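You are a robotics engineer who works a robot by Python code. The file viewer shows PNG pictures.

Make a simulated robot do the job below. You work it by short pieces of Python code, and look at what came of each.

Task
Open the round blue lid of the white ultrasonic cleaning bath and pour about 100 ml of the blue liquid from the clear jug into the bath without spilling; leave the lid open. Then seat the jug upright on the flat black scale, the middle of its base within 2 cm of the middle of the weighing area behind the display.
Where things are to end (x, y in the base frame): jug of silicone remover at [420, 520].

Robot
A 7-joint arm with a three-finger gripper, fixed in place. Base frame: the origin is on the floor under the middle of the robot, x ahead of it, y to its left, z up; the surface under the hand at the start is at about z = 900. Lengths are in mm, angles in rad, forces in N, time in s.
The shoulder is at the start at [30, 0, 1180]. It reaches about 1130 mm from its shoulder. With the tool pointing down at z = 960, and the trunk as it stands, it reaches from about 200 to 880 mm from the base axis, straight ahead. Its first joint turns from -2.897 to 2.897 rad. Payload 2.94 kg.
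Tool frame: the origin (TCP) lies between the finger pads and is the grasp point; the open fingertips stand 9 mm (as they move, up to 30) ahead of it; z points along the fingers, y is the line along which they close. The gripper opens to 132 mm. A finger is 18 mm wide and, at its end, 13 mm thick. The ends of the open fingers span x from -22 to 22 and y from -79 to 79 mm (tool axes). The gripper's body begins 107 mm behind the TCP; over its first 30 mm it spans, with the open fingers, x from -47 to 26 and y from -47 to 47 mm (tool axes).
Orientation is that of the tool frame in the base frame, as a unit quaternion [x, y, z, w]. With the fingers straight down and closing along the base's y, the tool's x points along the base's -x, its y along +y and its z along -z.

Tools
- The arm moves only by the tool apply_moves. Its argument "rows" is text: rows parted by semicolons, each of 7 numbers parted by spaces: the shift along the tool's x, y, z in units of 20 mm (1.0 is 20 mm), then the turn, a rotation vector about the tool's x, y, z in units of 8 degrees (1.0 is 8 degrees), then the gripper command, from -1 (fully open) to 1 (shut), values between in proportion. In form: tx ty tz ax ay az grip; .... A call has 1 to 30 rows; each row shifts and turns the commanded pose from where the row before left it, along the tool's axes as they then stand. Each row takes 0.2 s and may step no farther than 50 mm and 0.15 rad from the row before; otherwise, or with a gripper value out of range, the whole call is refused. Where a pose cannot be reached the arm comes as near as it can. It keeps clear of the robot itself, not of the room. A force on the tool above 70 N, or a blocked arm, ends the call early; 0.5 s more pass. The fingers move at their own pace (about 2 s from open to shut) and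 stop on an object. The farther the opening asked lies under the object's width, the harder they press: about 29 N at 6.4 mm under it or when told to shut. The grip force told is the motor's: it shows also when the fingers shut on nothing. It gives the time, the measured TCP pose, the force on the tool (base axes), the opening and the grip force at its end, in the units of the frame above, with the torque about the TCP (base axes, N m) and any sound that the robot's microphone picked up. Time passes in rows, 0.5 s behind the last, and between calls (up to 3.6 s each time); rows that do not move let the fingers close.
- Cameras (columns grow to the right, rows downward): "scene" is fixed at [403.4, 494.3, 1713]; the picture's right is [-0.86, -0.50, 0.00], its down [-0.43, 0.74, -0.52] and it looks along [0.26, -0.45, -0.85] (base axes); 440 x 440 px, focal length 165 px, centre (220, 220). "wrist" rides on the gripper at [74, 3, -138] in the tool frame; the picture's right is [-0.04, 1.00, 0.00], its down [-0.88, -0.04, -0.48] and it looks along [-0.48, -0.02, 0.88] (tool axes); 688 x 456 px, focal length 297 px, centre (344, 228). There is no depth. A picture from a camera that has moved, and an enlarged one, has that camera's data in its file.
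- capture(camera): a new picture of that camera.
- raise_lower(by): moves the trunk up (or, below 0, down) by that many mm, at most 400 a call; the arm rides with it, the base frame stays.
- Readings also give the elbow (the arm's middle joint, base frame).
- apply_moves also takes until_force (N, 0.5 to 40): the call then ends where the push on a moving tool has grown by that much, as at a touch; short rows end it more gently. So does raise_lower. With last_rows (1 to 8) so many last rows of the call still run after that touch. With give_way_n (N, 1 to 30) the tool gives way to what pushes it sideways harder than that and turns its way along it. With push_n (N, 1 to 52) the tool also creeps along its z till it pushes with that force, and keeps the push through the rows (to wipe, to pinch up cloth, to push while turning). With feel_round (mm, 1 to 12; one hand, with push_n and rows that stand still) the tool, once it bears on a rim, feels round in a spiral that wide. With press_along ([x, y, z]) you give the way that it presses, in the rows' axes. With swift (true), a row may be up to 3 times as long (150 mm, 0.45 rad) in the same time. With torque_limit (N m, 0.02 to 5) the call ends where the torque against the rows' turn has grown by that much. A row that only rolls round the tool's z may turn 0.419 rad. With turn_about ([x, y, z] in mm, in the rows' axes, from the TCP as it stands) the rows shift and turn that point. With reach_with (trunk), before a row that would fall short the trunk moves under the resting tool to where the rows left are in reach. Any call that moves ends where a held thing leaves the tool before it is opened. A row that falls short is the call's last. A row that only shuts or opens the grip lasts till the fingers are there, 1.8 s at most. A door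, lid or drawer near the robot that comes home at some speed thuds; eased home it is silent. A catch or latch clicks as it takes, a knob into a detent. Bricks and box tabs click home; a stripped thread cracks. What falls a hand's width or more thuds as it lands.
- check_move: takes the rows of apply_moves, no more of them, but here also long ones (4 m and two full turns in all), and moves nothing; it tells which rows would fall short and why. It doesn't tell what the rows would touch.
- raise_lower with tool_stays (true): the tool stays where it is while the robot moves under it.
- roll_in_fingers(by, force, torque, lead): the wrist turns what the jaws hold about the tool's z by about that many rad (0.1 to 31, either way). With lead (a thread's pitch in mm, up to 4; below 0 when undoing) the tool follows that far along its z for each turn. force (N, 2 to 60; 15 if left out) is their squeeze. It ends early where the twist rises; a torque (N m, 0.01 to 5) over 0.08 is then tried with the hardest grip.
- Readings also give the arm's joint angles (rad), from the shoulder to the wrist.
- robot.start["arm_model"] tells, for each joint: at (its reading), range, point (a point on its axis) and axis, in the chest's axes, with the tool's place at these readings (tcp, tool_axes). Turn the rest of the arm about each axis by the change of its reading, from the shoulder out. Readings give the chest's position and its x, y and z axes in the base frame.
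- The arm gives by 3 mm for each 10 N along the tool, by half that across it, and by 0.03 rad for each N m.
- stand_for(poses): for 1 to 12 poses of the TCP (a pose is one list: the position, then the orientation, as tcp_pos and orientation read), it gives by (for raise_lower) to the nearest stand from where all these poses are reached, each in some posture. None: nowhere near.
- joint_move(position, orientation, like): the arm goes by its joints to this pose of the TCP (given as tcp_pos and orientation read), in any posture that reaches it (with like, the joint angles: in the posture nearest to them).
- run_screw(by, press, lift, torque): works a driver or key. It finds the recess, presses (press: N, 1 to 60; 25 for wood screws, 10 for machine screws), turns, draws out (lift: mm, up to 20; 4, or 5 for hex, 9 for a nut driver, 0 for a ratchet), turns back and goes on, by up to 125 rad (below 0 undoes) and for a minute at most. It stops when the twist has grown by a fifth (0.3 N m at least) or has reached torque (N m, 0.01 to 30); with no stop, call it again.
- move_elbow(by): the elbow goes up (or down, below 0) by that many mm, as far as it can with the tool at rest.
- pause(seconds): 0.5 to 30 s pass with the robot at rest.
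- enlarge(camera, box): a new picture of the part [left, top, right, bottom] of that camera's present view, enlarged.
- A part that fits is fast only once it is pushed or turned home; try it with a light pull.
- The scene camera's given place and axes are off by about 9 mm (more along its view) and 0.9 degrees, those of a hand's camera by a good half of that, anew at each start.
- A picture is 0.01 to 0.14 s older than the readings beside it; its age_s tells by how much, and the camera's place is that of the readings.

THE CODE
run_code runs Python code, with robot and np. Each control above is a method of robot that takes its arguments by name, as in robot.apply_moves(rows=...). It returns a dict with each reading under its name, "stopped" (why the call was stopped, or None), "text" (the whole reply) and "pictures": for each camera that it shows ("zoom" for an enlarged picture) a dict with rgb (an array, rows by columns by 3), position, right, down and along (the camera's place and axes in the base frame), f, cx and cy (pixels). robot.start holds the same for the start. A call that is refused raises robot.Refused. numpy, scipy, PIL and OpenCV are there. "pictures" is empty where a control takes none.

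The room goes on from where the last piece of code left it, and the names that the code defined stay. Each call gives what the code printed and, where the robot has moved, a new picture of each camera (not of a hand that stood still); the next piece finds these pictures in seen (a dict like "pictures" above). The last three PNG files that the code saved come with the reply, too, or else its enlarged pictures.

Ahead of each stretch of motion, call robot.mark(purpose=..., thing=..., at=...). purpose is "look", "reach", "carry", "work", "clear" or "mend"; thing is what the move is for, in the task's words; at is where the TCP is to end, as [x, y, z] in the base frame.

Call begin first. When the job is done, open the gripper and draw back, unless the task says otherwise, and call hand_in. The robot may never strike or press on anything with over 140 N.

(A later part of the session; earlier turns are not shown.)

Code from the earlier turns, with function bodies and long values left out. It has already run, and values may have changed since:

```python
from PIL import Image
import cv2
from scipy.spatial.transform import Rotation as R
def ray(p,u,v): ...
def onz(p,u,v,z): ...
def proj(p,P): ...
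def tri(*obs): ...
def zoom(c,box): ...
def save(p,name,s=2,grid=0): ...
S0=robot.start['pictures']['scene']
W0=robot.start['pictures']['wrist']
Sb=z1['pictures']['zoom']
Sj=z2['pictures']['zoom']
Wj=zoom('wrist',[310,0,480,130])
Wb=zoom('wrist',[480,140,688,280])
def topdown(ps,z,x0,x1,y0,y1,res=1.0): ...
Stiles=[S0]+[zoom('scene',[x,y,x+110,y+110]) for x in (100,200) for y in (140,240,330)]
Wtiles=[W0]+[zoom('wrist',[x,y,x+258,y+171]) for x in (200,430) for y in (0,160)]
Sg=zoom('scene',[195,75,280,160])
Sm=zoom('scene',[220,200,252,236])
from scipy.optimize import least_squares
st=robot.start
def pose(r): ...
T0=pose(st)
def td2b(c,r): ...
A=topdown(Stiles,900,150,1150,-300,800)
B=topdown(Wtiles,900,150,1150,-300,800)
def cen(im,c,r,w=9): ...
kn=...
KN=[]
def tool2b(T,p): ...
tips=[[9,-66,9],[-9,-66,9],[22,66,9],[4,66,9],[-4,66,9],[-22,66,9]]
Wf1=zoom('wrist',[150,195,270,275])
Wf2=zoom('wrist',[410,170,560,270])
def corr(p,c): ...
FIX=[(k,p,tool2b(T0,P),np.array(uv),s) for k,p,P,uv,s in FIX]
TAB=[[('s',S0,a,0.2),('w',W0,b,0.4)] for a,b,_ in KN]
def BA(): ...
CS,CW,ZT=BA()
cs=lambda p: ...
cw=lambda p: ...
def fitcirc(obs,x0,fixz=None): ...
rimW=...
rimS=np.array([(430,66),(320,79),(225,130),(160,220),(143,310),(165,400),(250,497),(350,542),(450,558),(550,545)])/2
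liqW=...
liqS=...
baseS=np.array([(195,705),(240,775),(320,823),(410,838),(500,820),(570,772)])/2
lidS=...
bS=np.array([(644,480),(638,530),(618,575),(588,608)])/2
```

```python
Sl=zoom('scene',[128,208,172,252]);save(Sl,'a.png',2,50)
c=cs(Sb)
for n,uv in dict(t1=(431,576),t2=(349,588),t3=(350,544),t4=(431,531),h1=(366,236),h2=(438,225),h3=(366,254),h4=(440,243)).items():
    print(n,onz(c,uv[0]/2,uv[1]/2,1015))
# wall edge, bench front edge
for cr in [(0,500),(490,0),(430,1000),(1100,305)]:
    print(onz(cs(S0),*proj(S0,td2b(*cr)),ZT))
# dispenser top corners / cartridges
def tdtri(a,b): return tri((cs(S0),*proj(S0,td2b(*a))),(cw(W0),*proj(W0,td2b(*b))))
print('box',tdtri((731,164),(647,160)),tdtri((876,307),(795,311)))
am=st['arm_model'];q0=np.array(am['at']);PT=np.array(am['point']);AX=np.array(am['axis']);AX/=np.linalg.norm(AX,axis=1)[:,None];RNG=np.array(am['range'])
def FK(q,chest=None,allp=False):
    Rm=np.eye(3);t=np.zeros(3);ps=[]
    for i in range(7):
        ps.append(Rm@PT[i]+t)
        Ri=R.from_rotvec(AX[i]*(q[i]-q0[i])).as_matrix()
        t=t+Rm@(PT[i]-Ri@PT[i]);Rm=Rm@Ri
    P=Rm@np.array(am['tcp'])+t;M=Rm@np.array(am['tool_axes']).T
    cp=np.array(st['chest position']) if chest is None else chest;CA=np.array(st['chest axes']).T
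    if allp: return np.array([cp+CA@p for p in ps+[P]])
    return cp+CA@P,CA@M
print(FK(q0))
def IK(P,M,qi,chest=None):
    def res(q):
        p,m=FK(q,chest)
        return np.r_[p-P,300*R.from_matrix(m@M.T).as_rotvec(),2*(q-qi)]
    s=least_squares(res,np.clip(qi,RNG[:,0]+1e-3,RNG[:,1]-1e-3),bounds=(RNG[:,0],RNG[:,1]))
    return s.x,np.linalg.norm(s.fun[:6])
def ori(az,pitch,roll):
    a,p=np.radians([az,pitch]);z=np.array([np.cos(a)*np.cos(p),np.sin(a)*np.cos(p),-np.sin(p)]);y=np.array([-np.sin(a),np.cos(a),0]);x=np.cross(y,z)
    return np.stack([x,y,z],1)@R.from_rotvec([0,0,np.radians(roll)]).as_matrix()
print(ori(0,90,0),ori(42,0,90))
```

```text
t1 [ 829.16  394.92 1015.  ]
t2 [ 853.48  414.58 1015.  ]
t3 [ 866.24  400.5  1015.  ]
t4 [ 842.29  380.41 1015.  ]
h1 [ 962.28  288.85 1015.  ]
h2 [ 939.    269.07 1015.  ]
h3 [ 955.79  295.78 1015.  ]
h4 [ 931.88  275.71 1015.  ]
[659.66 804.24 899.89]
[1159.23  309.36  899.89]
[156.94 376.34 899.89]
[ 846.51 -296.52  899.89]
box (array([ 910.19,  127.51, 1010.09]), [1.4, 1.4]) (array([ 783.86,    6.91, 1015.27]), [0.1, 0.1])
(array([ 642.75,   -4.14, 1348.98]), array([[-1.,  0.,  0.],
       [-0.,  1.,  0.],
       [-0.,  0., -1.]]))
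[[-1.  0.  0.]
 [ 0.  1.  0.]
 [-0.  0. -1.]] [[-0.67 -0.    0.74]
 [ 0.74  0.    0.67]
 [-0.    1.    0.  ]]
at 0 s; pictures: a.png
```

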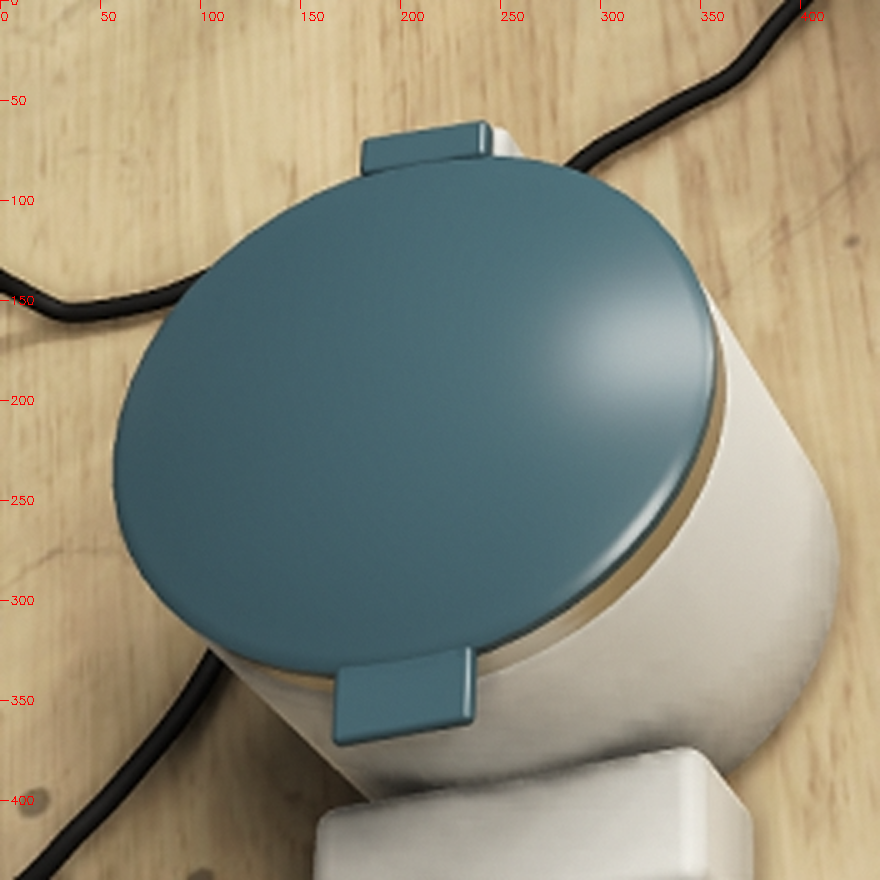

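```python
BC=np.array([898.,339.,0]);azb=np.radians(41);bb=np.array([np.cos(azb),np.sin(azb),0]);aa=np.array([-np.sin(azb),np.cos(azb),0]);up=np.array([0,0,1.])
HZ=1012;HR=76;ZU=1010
def rot(axis,deg): return R.from_rotvec(np.asarray(axis)*np.radians(deg)).as_matrix()
print(rot(bb,90)@aa)
GAP=20;TIP=29
def lidpose(th,a=75,b=2,n=-4.5,delta=25,lead=20):
    H=BC-HR*aa+HZ*up
    M=rot(bb,lead)@ori(np.degrees(azb)-delta,0,-90)
    corner=BC+a*aa+b*bb+(ZU+n)*up
    P=corner-M@np.array([22,GAP/2,TIP])
    Q=rot(bb,th)
    return H+Q@(P-H),Q@M
P,M=lidpose(0);print(P,M)
Ppre=P-130*M[:,2]+np.array([0,0,40])
q=q0.copy();q[5]=-0.7;q[6]=-1.2;q[0]=-0.5
qpre,e=IK(Ppre,M,q);print(qpre,e,FK(qpre,allp=True))
for t in np.linspace(0,1,6): print(FK(q0+(qpre-q0)*t,allp=True)[[3,5,7]].ravel())
q=qpre
for th in (0,30,60,90,110):
    q,e=IK(*lidpose(th),q);print(th,lidpose(th)[0],q,round(e,1))
JC=np.array([567,68,0.])
q,e=IK(JC+975*up,ori(0,20,0),np.array([-.2,0,1,2,0,-1,0]));print('jug',q,e,FK(q,allp=True))
def pl(P,M): return [float(v) for v in list(P)+list(R.from_matrix(M).as_quat())]
print(robot.stand_for(poses=[pl(Ppre,M)]+[pl(*lidpose(t)) for t in (0,60,110)]+[pl(JC+975*up,ori(0,20,0)),pl(JC+975*up-80*ori(0,20,0)[:,2],ori(0,20,0))])['text'])
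```

```text
[-0.  0.  1.]
[ 819.88  406.02 1025.91] [[ 0.24 -0.22  0.94]
 [-0.92  0.26  0.29]
 [-0.31 -0.94 -0.14]]
[-0.61  0.38  0.59  1.73  0.36 -1.01 -1.41] 0.014976187151533081 [[  29.33   -0.56 1001.48]
 [  29.36   -0.47 1179.48]
 [  97.76   47.21 1386.96]
 [ 268.42  166.14 1478.81]
 [ 345.63  220.01 1377.14]
 [ 444.03  288.7  1123.38]
 [ 510.14  309.38 1113.25]
 [ 697.1   367.69 1084.7 ]]
[ 228.66   -1.74 1577.72  641.76   -4.1  1616.9   642.75   -4.14 1348.98]
[ 249.42   25.32 1561.49  658.06   73.45 1507.67  733.05   99.09 1251.75]
[ 264.53   57.   1543.28  642.49  149.59 1399.17  781.49  203.76 1176.63]
[ 273.09   92.02 1523.29  597.69  215.39 1296.12  788.97  289.27 1123.69]
[ 274.47  128.92 1501.72  529.04  263.47 1202.92  759.49  344.32 1092.75]
[ 268.42  166.14 1478.81  444.03  288.7  1123.38  697.1   367.69 1084.7 ]
0 [ 819.88  406.02 1025.91] [-0.55  0.72  0.48  1.37  0.32 -0.88 -1.42] 0.0
30 [ 840.07  382.79 1112.96] [-0.45  0.56  0.39  1.42  0.05 -0.47 -0.78] 0.0
60 [ 886.12  329.83 1172.96] [-0.27  0.7   0.04  1.45 -1.13 -0.36  0.76] 0.2
90 [ 945.68  261.31 1189.83] [-0.1   0.92 -0.08  1.18 -1.69 -0.71  1.74] 0.1
110 [ 985.03  216.04 1174.35] [-0.    1.15 -0.14  0.88 -1.75 -0.95  2.15] 0.0
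jug [-0.24  0.01  1.05  1.99  0.24 -1.14 -0.02] 0.008901820584925897 [[  29.33   -0.56 1001.48]
 [  29.39   -0.48 1179.48]
 [  32.25    0.18 1403.07]
 [ 242.1    50.42 1474.77]
 [ 292.96   62.62 1346.46]
 [ 315.27   68.03 1066.69]
 [ 381.04   68.07 1042.73]
 [ 567.     68.    975.  ]]
by: 100.0
at 0 s; pictures: scene, wrist
```

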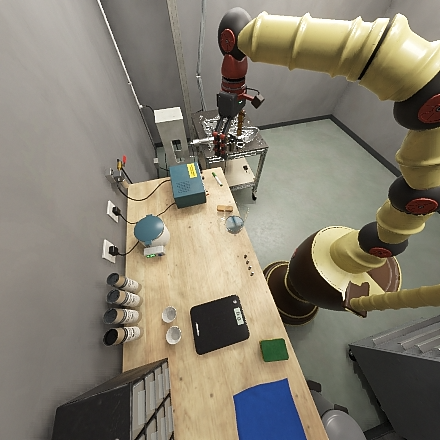

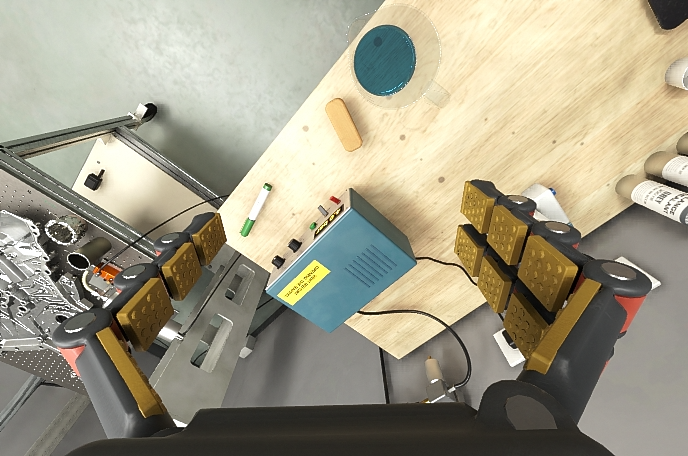

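```python
def sf(*ps): return robot.stand_for(poses=[pl(*p) for p in ps])['text']
print('pre',sf((Ppre,M)))
for t in (0,60,110): print(t,sf(lidpose(t)))
for az in (0,-10):
  for pit in (15,20,25,30):
    Mj=ori(az,pit,0)
    print(az,pit,[sf((JC+975*up-d*Mj[:,2]+h*up,Mj)) for d,h in ((0,0),(40,0),(80,0),(70,60))])
SPAZ=np.degrees(np.arctan2(13.03-68.2,524.83-567));print(SPAZ)
for n,uv in dict(a=(945,553),b=(873,655),c=(1082,672),d=(1012,768)).items():
    p=onz(cw(Wj),uv[0]/2,uv[1]/2,1030 if n in'ab' else 1015);print(n,p,np.degrees(np.arctan2(p[1]-68.2,p[0]-567)),np.linalg.norm(p[:2]-JC[:2]))
```

```text
pre by: 0.0
0 by: 0.0
60 by: 0.0
110 by: 100.0
0 15 ['by: 0.0', 'by: 0.0', 'by: 100.0', 'by: 100.0']
0 20 ['by: 0.0', 'by: 0.0', 'by: 100.0', 'by: 100.0']
0 25 ['by: 0.0', 'by: 0.0', 'by: 100.0', 'by: 100.0']
0 30 ['by: 0.0', 'by: 0.0', 'by: 100.0', 'by: -100.0']
-10 15 ['by: 0.0', 'by: 0.0', 'by: 0.0', 'by: 100.0']
-10 20 ['by: 0.0', 'by: 0.0', 'by: 0.0', 'by: -100.0']
-10 25 ['by: 0.0', 'by: 0.0', 'by: 0.0', 'by: 0.0']
-10 30 ['by: 0.0', 'by: 0.0', 'by: 0.0', 'by: 0.0']
-127.39301920515135
a [ 590.58  121.54 1030.  ] 66.15257548120867 58.49800719698361
b [ 608.22  109.02 1030.  ] 44.72352274371991 58.152126691026446
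c [ 614.28  155.88 1015.  ] 61.66354566959597 99.79453004401937
d [ 632.3   143.57 1015.  ] 49.095291922213896 99.87389919783494
at 0 s; pictures: scene, wrist
```

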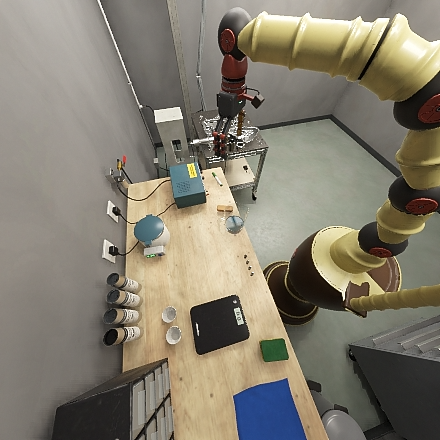

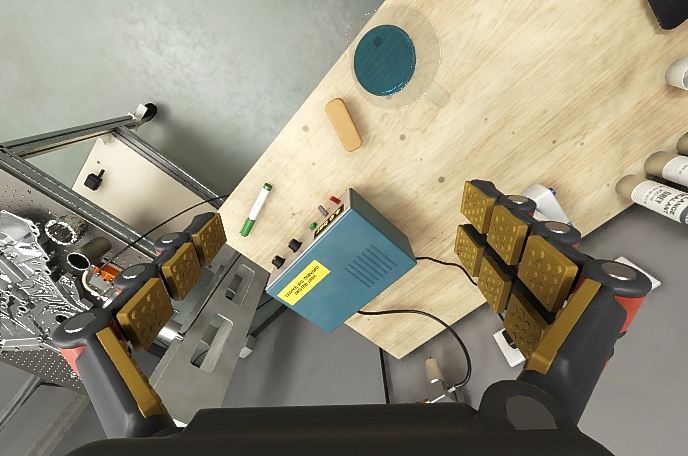

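```python
from scipy.spatial.transform import Slerp
from scipy.interpolate import CubicSpline, PchipInterpolator
SPAZ=-124.6
def jugM(az,tilt): return rot(up,az)@rot([0,1,0],tilt)   # jug frame: x spout, z up
MJ0=jugM(SPAZ,0);PJ0=np.array([567,68.2,900.])
Mg=ori(SPAZ+90,30,0);Pg=PJ0+70*up
REL=(MJ0.T@(Pg-PJ0),MJ0.T@Mg)
LIP=np.array([70,0,145.])
def pourpose(lip,az,tilt):
    Mj=jugM(az,tilt);Pj=lip-Mj@LIP
    return Pj+Mj@REL[0],Mj@REL[1]
def jugpose(Pj,az,tilt=0):
    Mj=jugM(az,tilt);return np.asarray(Pj,float)+Mj@REL[0],Mj@REL[1]
lip=BC+25*aa+1045*up
allp=[(Ppre,M),lidpose(0),lidpose(60),lidpose(110),(Pg,Mg),(Pg-100*Mg[:,2],Mg),pourpose(lip+40*up+30*aa,-49,30),pourpose(lip,-49,72),jugpose([420,520,920],-45)]
Ps,Ms=allp[-1];allp.append((Ps-110*Ms[:,2],Ms))
print(sf(*allp))
ch=np.array(st['chest position'])+100*up
q=qpre
for p in allp:
    q,e=IK(*p,q,ch);print(p[0],q,round(e,1))
state={'r':st,'cmd':T0,'g':-1.0}
def gcmd(w): return float(np.clip(1-2*w/132,-1,1))
def mkrows(poses,grips,start=None):
    P,M=state['cmd'] if start is None else start
    if np.isscalar(grips): grips=[grips]*len(poses)
    out=[]
    for (P2,M2),g in zip(poses,grips):
        t=M.T@(P2-P)/20;a=np.degrees(R.from_matrix(M.T@M2).as_rotvec())/8
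        out.append(' '.join('%.5f'%v for v in [*t,*a,g]));P,M=P2,M2
    return '; '.join(out)
def show(r):
    print('t',r['clock'],'stopped',r['stopped'],'tcp',r['tcp_pos'],'F',r['force'],'T',r['ft_torque'],'w',r['grip_width'],'ff',r['finger_force'],'q',r['joint angles'],'chest',r['chest position'])
    for l in r['text'].split('\n'):
        if l.split(':')[0] not in('clock','tcp_pos','orientation','force','ft_torque','grip_width','finger_force','joint angles','elbow','trunk travel left (down, up)','chest position','chest axes'): print('  >',l)
def go(poses,grips,**kw):
    r=robot.apply_moves(rows=mkrows(poses,grips),**kw);state['r']=r;show(r)
    P,M=pose(r);print('  err',P-poses[-1][0],np.degrees(R.from_matrix(M@poses[-1][1].T).as_rotvec()))
    state['cmd']=(P,M);state['g']=grips if np.isscalar(grips) else grips[-1]
    return r
def ease(n): 
    t=np.arange(1,n+1)/n;return 0.5*t+0.5*(3*t**2-2*t**3)
def line(A,B,n):
    s=Slerp([0,1],R.from_matrix([A[1],B[1]]))
    return [(A[0]+(B[0]-A[0])*t,s(min(t,1)).as_matrix()) for t in ease(n)]
```

```text
by: 100.0
[ 697.09  367.69 1084.7 ] [-0.61  0.57  0.65  1.62  0.33 -1.14 -1.35] 0.0
[ 819.88  406.02 1025.91] [-0.55  0.91  0.5   1.26  0.3  -0.97 -1.39] 0.0
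[ 886.12  329.83 1172.96] [-0.27  0.79  0.12  1.43 -0.83 -0.45  0.43] 0.1
[ 985.03  216.04 1174.35] [-0.    1.23 -0.09  0.89 -1.65 -0.93  1.98] 0.1
[567.   68.2 970. ] [-0.52  0.36  0.94  1.71 -1.94  1.    3.  ] 0.1
[ 495.71  117.38 1020.  ] [-0.74  0.23  0.89  1.87 -1.72  1.02  2.97] 0.0
[ 797.54  454.56 1055.05] [-0.38  0.6   1.03  0.66 -1.28 -0.58  1.52] 0.1
[ 820.61  428.03 1088.4 ] [-0.25  0.83  0.84  0.62 -1.27 -1.02  2.12] 0.0
[420. 520. 990.] [-1.    0.35  0.91  1.69  0.25 -0.86 -0.06] 0.1
[ 352.64  452.64 1045.  ] [-1.07  0.1   0.92  1.99  0.31 -0.92 -0.05] 0.0
at 0 s; pictures: scene, wrist
```

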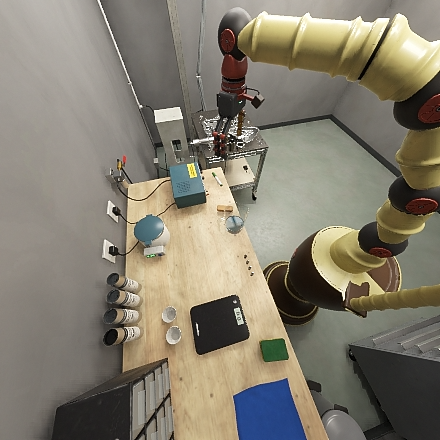

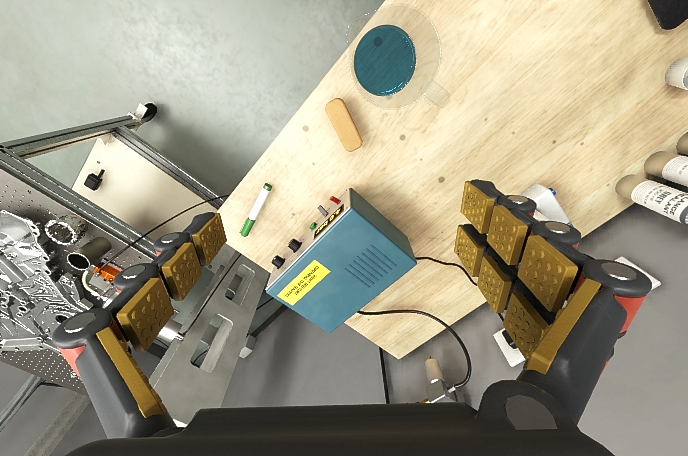

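```python
P,M=lidpose(0)
robot.mark(purpose='reach',thing='round blue lid of the ultrasonic cleaning bath',at=[float(v) for v in P])
r=robot.raise_lower(by=100,tool_stays=True);show(r)
ch=np.array(r['chest position'])
qpre,e=IK(Ppre,M,qpre,ch)
r=robot.joint_move(position=pl(Ppre,M)[:3],orientation=pl(Ppre,M)[3:],like=[float(v) for v in qpre]);show(r)
state['r']=r;state['cmd']=pose(r)
```

```text
t 2.0 stopped None tcp [650.3, -2.1, 1344.8] F [-0.3, 0.4, -0.3] T [0.02, -0.01, 0.0] w 131.9 ff 0.0 q [0.005, 0.272, 0.213, 1.319, -0.002, 1.335, -0.005] chest [6.4, 1.0, 1276.8]
t 6.9 stopped None tcp [696.7, 367.4, 1084.6] F [1.1, -0.4, 0.4] T [-0.04, 0.07, 0.02] w 131.9 ff 0.1 q [-0.607, 0.52, 0.709, 1.613, 0.33, -1.14, -1.347] chest [4.6, 4.8, 1279.7]
at 7 s; pictures: scene, wrist
```

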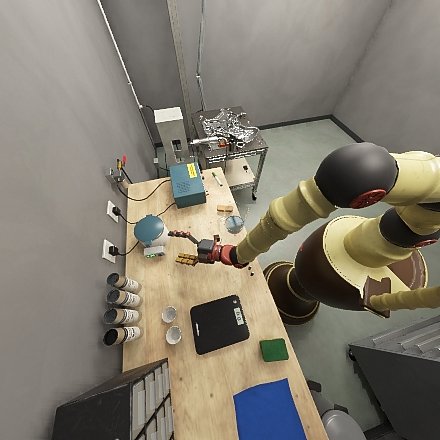

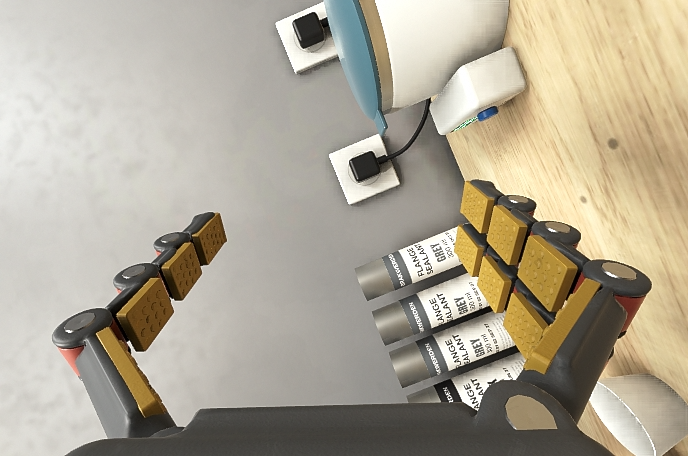

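```python
W1=seen['wrist'];S1=seen['scene'];T1=pose(r)
Wt=zoom('wrist',[325,75,445,155]);Wt2=zoom('wrist',[300,0,540,160])
def mark(p,pts,name,s=2,lines=()):
    im=cv2.resize(p['rgb'],None,fx=s,fy=s,interpolation=cv2.INTER_CUBIC)
    for u in (proj(p,np.array(pts))*s if len(pts) else []): cv2.circle(im,(int(u[0]),int(u[1])),4,(255,0,0),1)
    for L in lines:
        for u in proj(p,np.array(L))*s: cv2.circle(im,(int(u[0]),int(u[1])),1,(255,0,0),-1)
    Image.fromarray(im).save(name)
def circ(c,z,r,n=90): t=np.linspace(0,2*np.pi,n);return np.stack([c[0]+r*np.cos(t),c[1]+r*np.sin(t),0*t+z],1)
tabp=[[829.16,394.92,1015],[853.48,414.58,1015],[866.24,400.5,1015],[842.29,380.41,1015]]
mark(cw(Wt),tabp,'a.png');mark(cw(Wt2),tabp,'b.png',lines=[circ(BC,1015,71.3),circ(BC,900,71)])
kp=[onz(cs(S0),*a,ZT) for a,b,_ in KN]
mark(cw(W1),kp,'c.png')
```

```text
at 7 s; pictures: a.png, b.png, c.png
```

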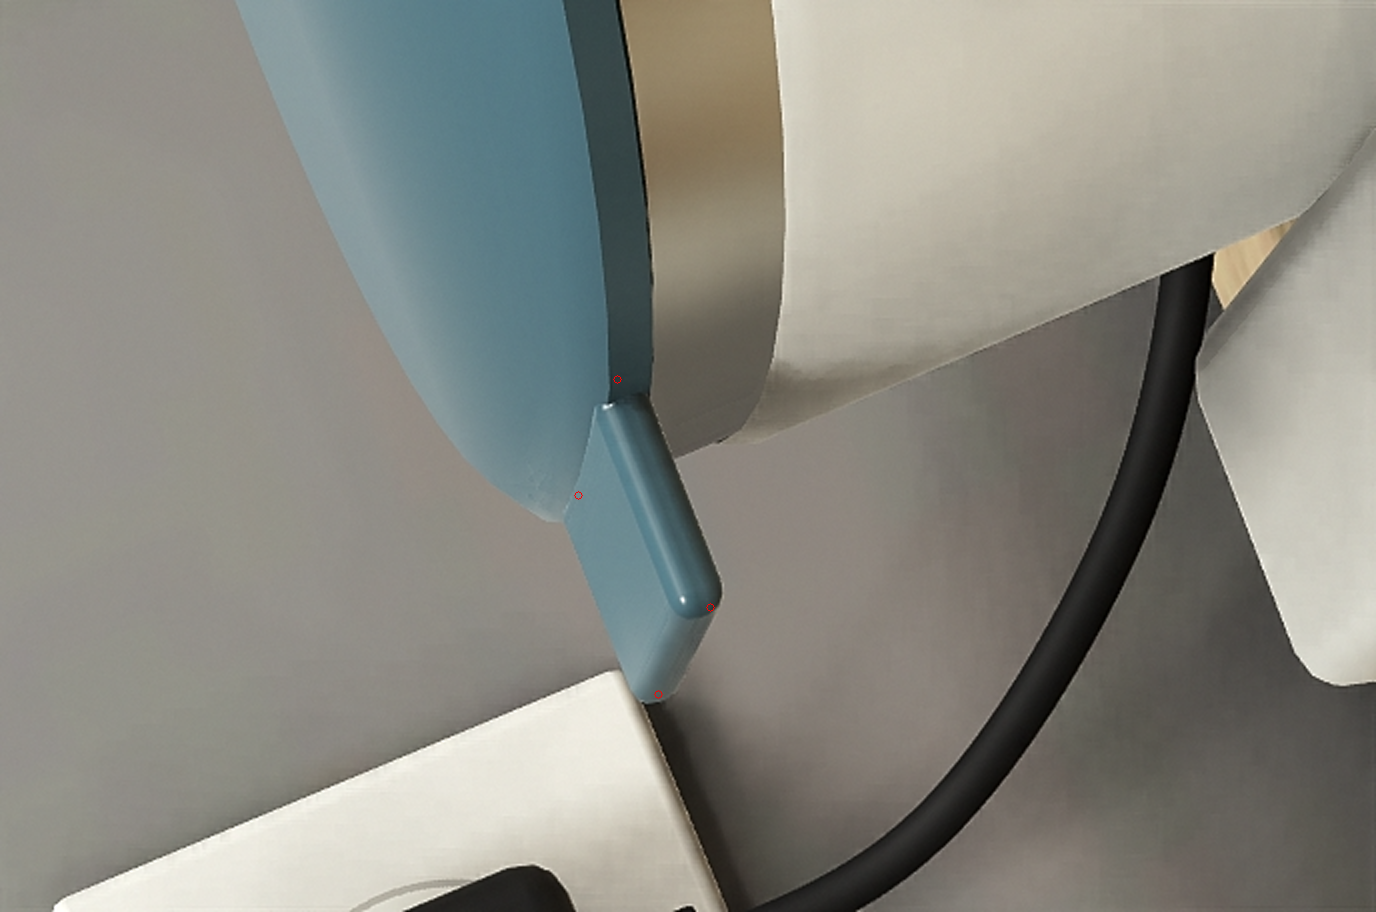

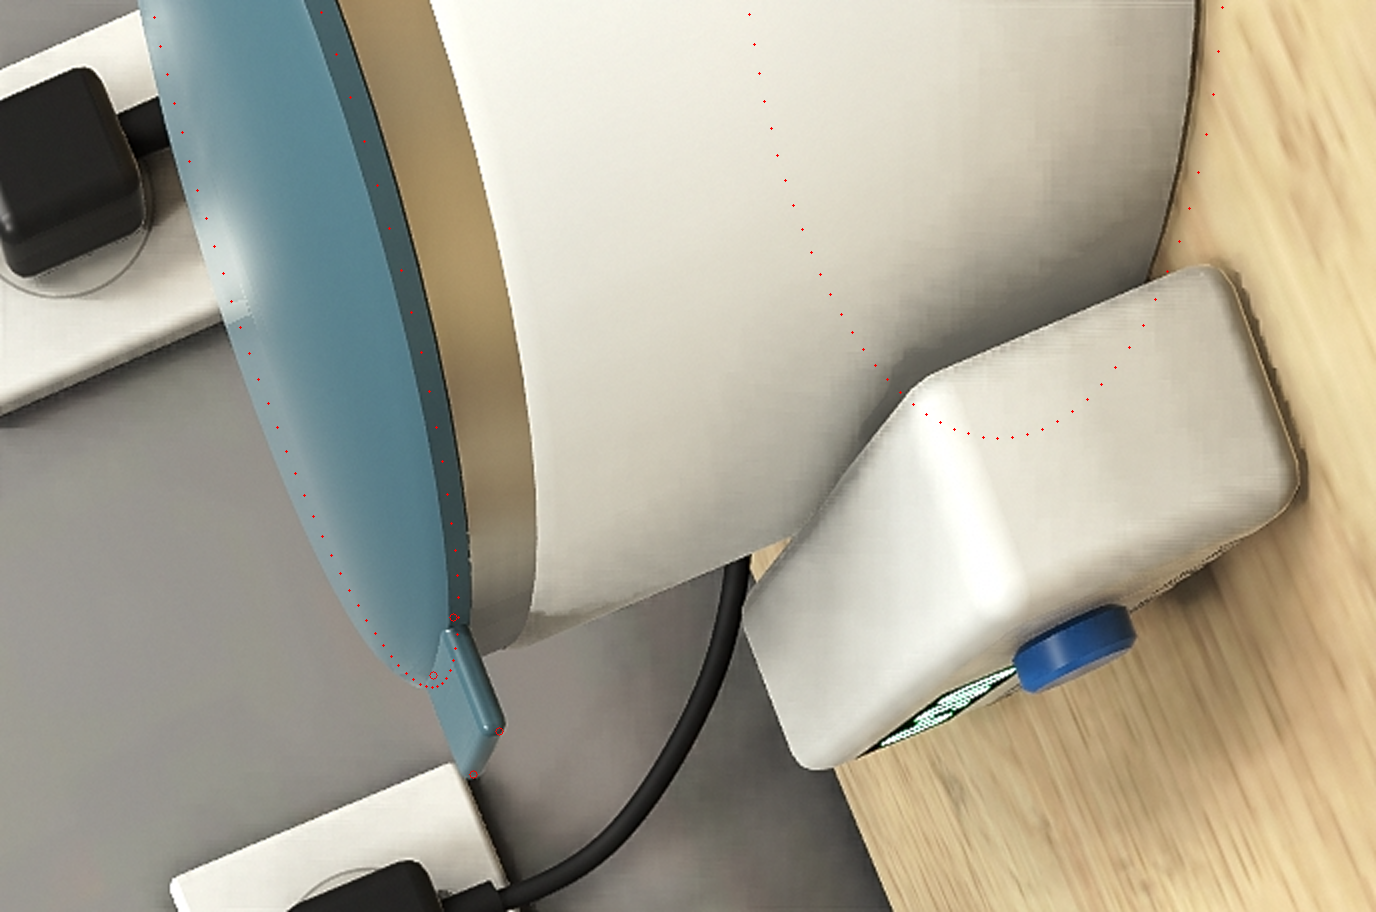

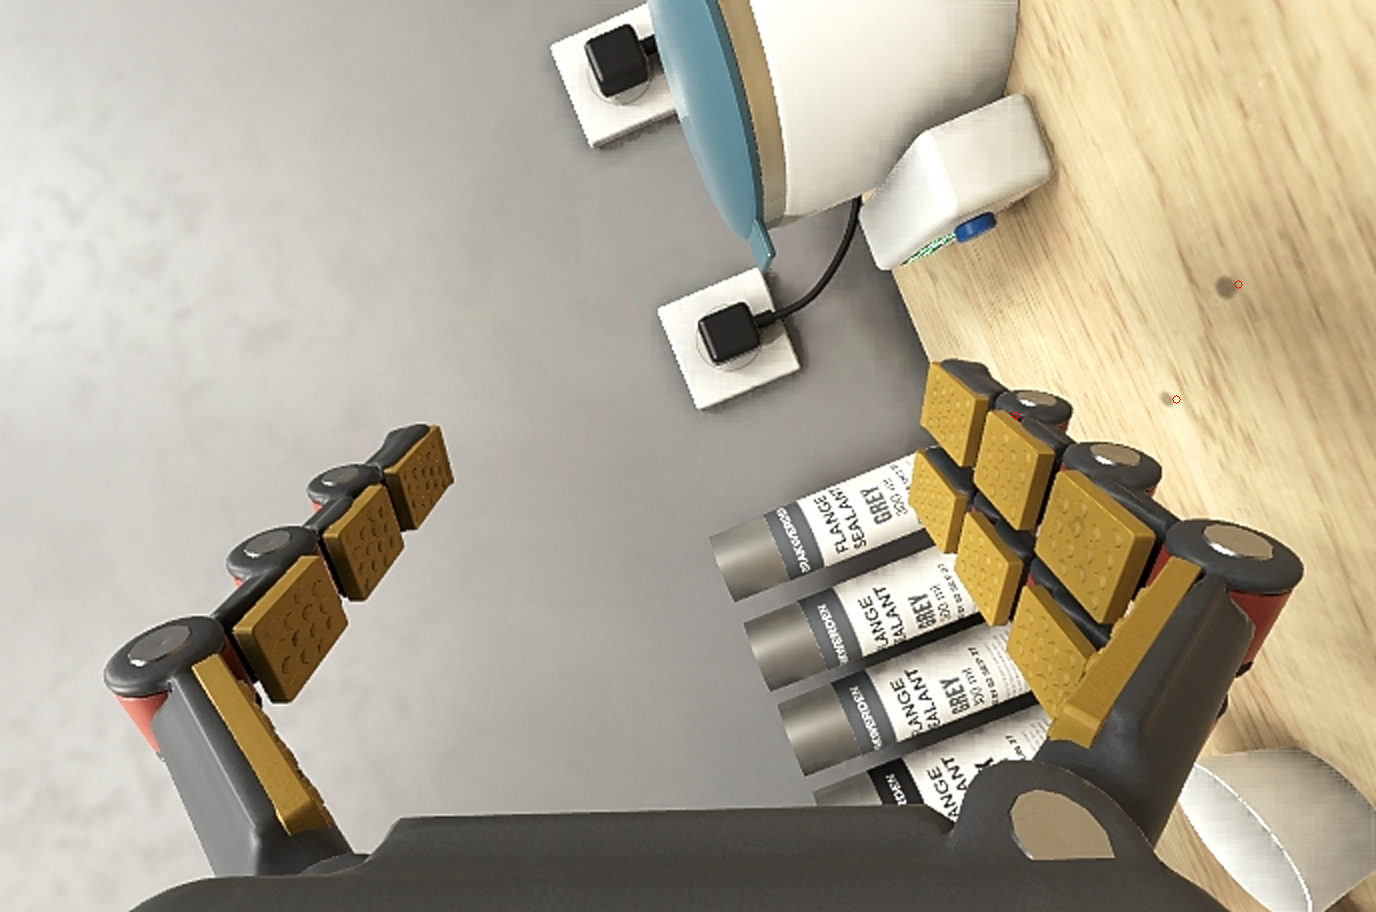

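```python
for i,(u,v) in ((3,(613,143)),(4,(583,199))):
    uv=np.array(cen(W1['rgb'],u,v,8))+0.5;print(uv);TAB[i].append(('w',W1,uv,0.7))
CS,CW,ZT=BA()
t1=tri((cw(Wt),683/2,616/2),(cs(Sl),474/2,719/2));t2=tri((cw(Wt),643/2,705/2),(cs(Sl),333/2,744/2));print(t1,t2)
zt_=(t1[0][2]+t2[0][2])/2
lidS2=np.array([(113,470),(130,380),(175,297),(250,225),(340,180),(520,156),(610,177),(680,240),(715,340),(700,450),(640,545),(560,615),(490,650),(310,673),(220,650),(150,590)])/2
lidW=np.array([(565,0),(590,110),(605,230),(609,320),(608,390)])/2
x,e=fitcirc([(cs(Sl),lidS2)],[898,339,zt_,71],zt_-2);print(x,e)
hp=[onz(cs(Sl),u/2,v/2,zt_) for u,v in ((362,140),(488,120))];print(hp)
d=(t1[0]+t2[0])/2-np.mean(hp,0);print(np.degrees(np.arctan2(d[1],d[0])))
BC=np.array([x[0],x[1],0]);azb=np.arctan2(d[1],d[0])-np.pi/2;bb=np.array([np.cos(azb),np.sin(azb),0]);aa=np.array([-np.sin(azb),np.cos(azb),0])
ab=lambda P:np.array([(P-BC)@aa,(P-BC)@bb,P[2]])
print([ab(p) for p in (t1[0],t2[0],*hp)])
def onplane(p,u,v,P0,n):
    o,d=ray(p,u,v);return o+d*((P0-o)@n)/(d@n)
print('under',ab(onplane(cw(Wt),722/2,590/2,t1[0],bb)),ab(onplane(cw(Wt),648/2,395/2,t1[0],bb)))
print('rim',fitcirc([(cw(Wj),rimW),(cs(Sm),rimS)],[570,65,1040,58]))
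print('liq',fitcirc([(cw(Wj),liqW),(cs(Sm),liqS)],[570,65,935,50]))
print('base',fitcirc([(cs(Sm),baseS)],[570,65,900,50],ZT))
```

```text
[613.21 143.93]
[584.69 198.63]
scene [-0.06 -0.36  0.68] [-1.24  0.11 -1.23] wrist [-0.02  0.24  0.07] [ 1.2  -1.97 -1.82] zt 900.4585071959391 2.6718153945425565 rms 0.3397562672938253
(array([ 830.99,  396.09, 1016.65]), [0.2, 0.2]) (array([ 855.33,  416.62, 1015.98]), [0.2, 0.2])
[ 901.56  339.44 1014.32   72.55] 0.6788469346479562
[array([ 965.02,  289.63, 1016.32]), array([ 941.12,  269.15, 1016.32])]
130.88294696967728
[array([  89.01,  -16.28, 1016.65]), array([  88.6 ,   15.56, 1015.98]), array([ -79.2 ,   15.37, 1016.32]), array([ -79.04,  -16.09, 1016.32])]
under [  88.48  -16.28 1012.91] [  71.95  -16.28 1012.62]
rim (array([ 567.94,   69.09, 1044.75,   59.4 ]), np.float64(0.297015896827361))
liq (array([567.99,  69.55, 938.32,  50.22]), np.float64(0.451510043496633))
base (array([568.04,  66.68, 900.46,  49.98]), np.float64(0.17525188391893878))
at 7 s; pictures: none, as the robot has not moved
```

```python
HZ=1013.5;HR=75;ZU=1012.7
LP=lambda th,**k:lidpose(th,**{'a':76.5,'b':2,'n':-4.5,**k})
P,M=LP(0,n=-10)
robot.mark(purpose='reach',thing='round blue lid of the ultrasonic cleaning bath',at=[float(v) for v in P])
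tgt=(P-32*bb+3*aa,M)
ps=line(state['cmd'],tgt,9)
r=go(ps,gcmd(20))
```

```text
t 9.2 stopped None tcp [795.1, 389.6, 1024.9] F [-0.8, 0.1, 0.7] T [0.0, 0.01, -0.11] w 19.5 ff 0.1 q [-0.546, 0.799, 0.623, 1.307, 0.284, -1.037, -1.367] chest [7.8, 5.3, 1279.7]
  > joints allow a turn about the tool's z of: [4.363, -1.571]
  err [-1.34  0.52  1.79] [-0.17 -0.21  0.09]
at 9 s; pictures: scene, wrist
```

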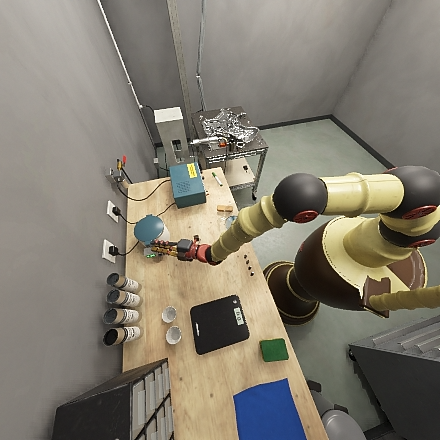

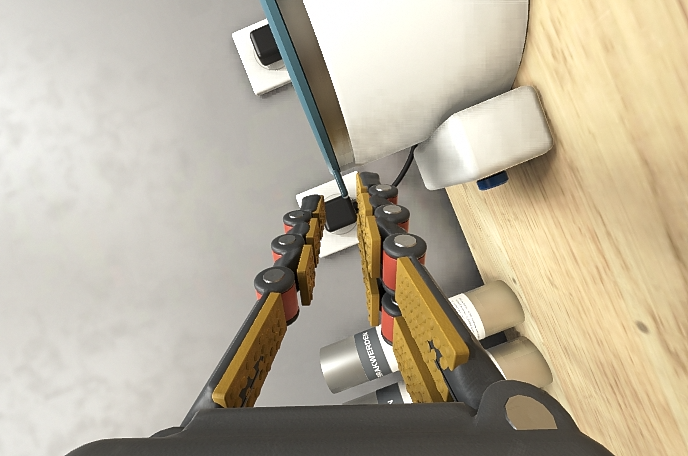

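```python
T2=pose(r)
Wa=zoom('wrist',[280,140,400,220]);Sa=zoom('scene',[130,215,190,275])
tips2=tool2b(T2,[[9,-9.75,29],[-9,-9.75,29],[22,9.75,29],[4,9.75,29],[-22,9.75,29]])
B3=lambda a,b,z:BC+a*aa+b*bb+z*up
tb=[B3(89,-16,1016.5),B3(89,16,1016.5),B3(89,-16,1012.7),B3(72,-16,1012.7)]
mark(cw(Wa),list(tips2)+tb,'a.png');mark(cs(Sa),list(tips2)+tb,'b.png')
print([ab(p) for p in tips2])
```

```text
[array([  85.13,  -25.14, 1027.2 ]), array([ 100.49,  -17.57, 1032.72]), array([  80.61,  -30.61, 1004.87]), array([  95.98,  -23.04, 1010.38]), array([ 118.18,  -12.09, 1018.34])]
at 9 s; pictures: a.png, b.png
```

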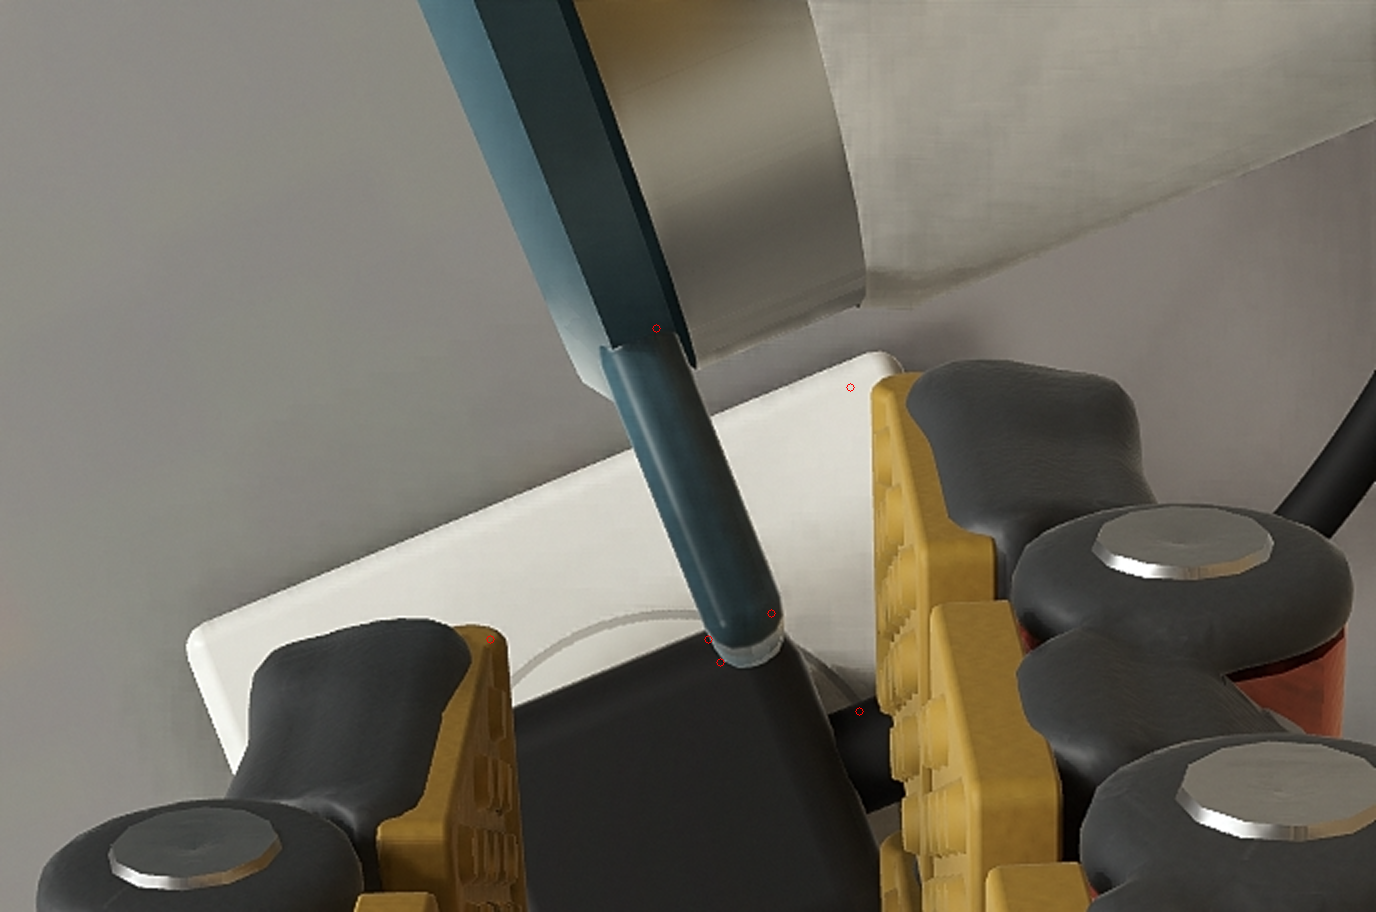

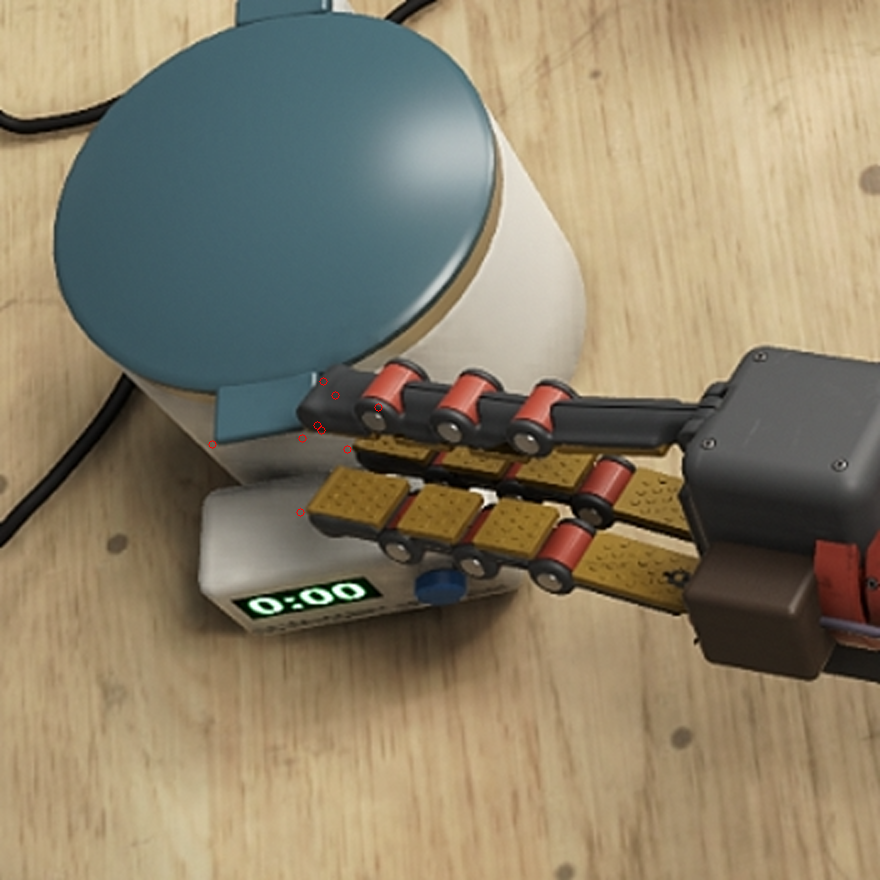

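```python
TIP=27
LP=lambda th,**k:lidpose(th,**{'a':76,'b':3,'n':-4.5,**k})
robot.mark(purpose='work',thing='round blue lid of the ultrasonic cleaning bath',at=[float(v) for v in LP(100)[0]])
ps=line(state['cmd'],LP(0,n=-9),6)+[LP(t) for t in (0,2,4,6,8,10)]
r=go(ps,gcmd(20),until_force=6)
```

```text
t 12.6 stopped None tcp [830.2, 403.3, 1056.7] F [0.7, 0.4, -0.1] T [0.02, 0.05, -0.04] w 19.5 ff 0.2 q [-0.522, 0.771, 0.562, 1.271, 0.255, -0.84, -1.218] chest [7.7, 5.0, 1279.7]
  > joints allow a turn about the tool's z of: [4.189, -1.745]
  err [ 1.19 -1.34 -2.14] [-0.04  0.03 -0.05]
at 13 s; pictures: scene, wrist
```

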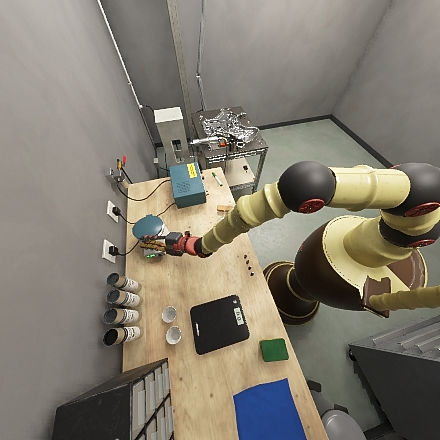

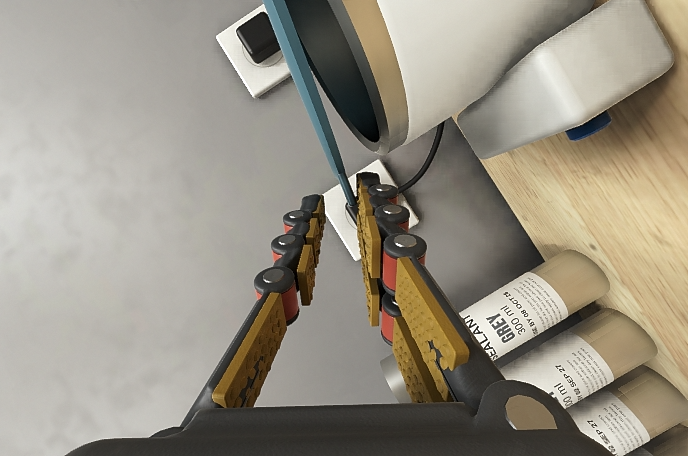

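```python
def comp(A,B): return A[0]+A[1]@B[0],A[1]@B[1]
def inv(A): return -A[1].T@A[0],A[1].T
c_true=comp(tgt,comp(inv(T2),LP(10)))
print('cmd vs meas',c_true[0]-pose(r)[0])
state['cmd']=c_true
def go(poses,grips,**kw):
    r=robot.apply_moves(rows=mkrows(poses,grips),**kw);state['r']=r;show(r)
    P,M=pose(r);print('  err',P-poses[-1][0],np.degrees(R.from_matrix(M@poses[-1][1].T).as_rotvec()))
    state['cmd']=(P,M) if r['stopped'] else poses[-1];state['g']=grips if np.isscalar(grips) else grips[-1]
    return r
ths=10+70*ease(18)
ps=[LP(t,a=76-3*min(1,(t-10)/50)) for t in ths]
ck=robot.check_move(rows=mkrows(ps+[LP(t,a=73) for t in (85,90,95,100,105,110,115)],gcmd(20)));print(ck['text'])
```

```text
cmd vs meas [0.29 0.67 0.27]
every row is in reach
at 13 s; pictures: scene, wrist
```

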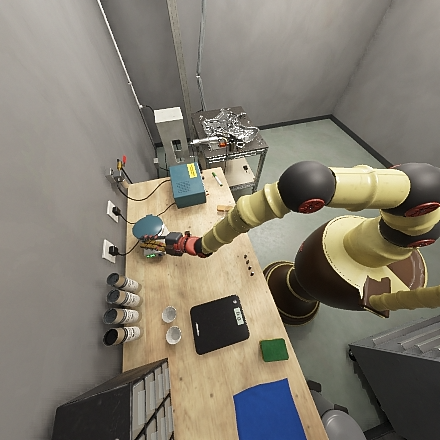

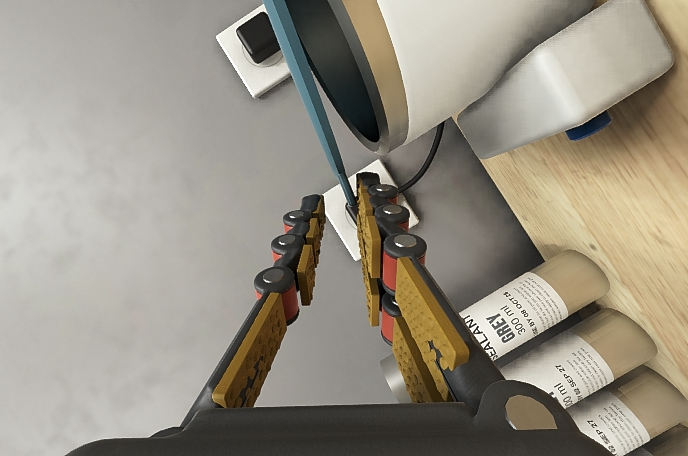

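```python
r=go(ps,gcmd(20))
Wa=zoom('wrist',[280,140,400,220]);Sa=zoom('scene',[100,165,190,265])
```

```text
t 16.7 stopped None tcp [933.2, 287.5, 1188.2] F [0.1, -0.2, -0.6] T [-0.03, 0.02, -0.02] w 19.5 ff 0.0 q [-0.152, 0.867, 0.077, 1.272, -1.367, -0.586, 1.215] chest [9.3, 2.2, 1280.1]
  > joints allow a turn about the tool's z of: [1.745, -4.887]
  err [1.99 0.91 0.73] [-0.26 -0.18 -0.16]
at 17 s; pictures: scene, wrist, 077_zoom.png, 078_zoom.png
```

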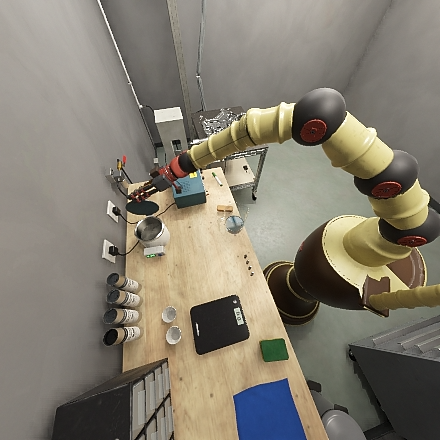

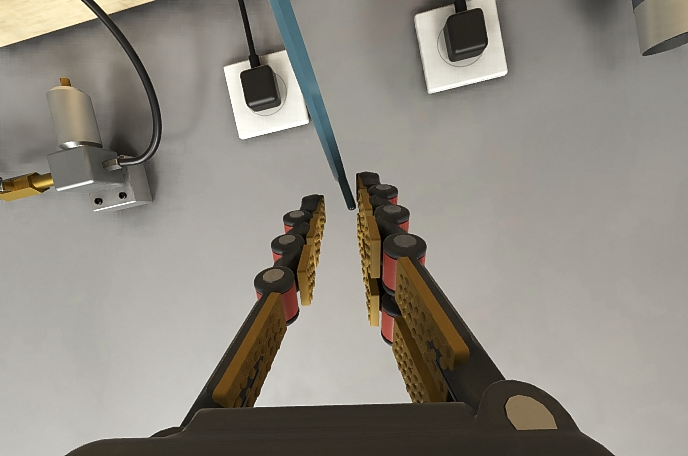

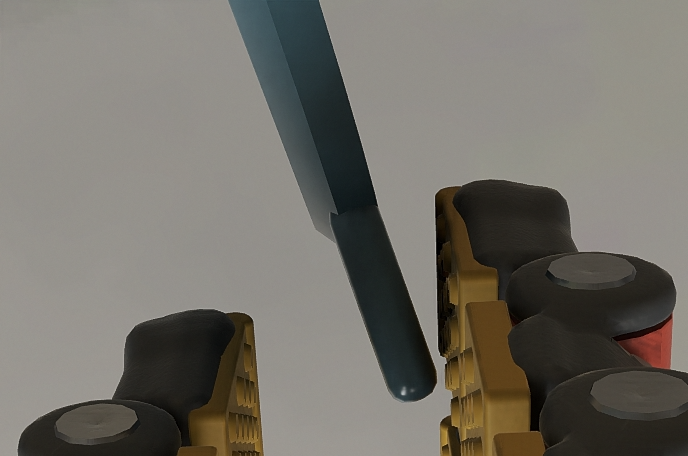

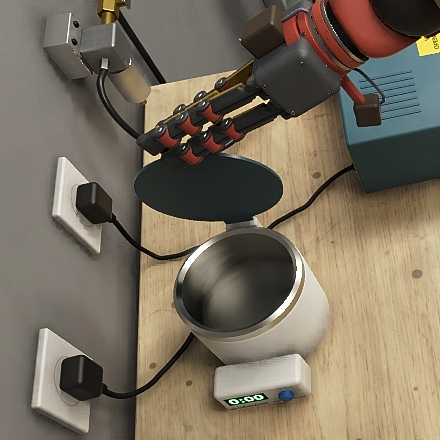

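```python
ps=[LP(t,a=73) for t in np.linspace(81.5,100,12)]
r=go(ps,gcmd(20),until_force=2.5)
Wa=zoom('wrist',[280,140,400,220]);Sa=zoom('scene',[100,165,190,265])
```

```text
t 19.8 stopped None tcp [969.9, 240.3, 1184.0] F [-0.2, -0.1, -0.4] T [-0.01, 0.01, -0.01] w 19.5 ff 0.0 q [-0.045, 1.066, -0.021, 1.066, -1.576, -0.815, 1.719] chest [9.6, 2.6, 1278.6]
  > joints allow a turn about the tool's z of: [1.222, -4.887]
  err [-0.87 -0.59  1.68] [ 0.03 -0.39  0.06]
at 20 s; pictures: scene, wrist, 081_zoom.png, 082_zoom.png
```

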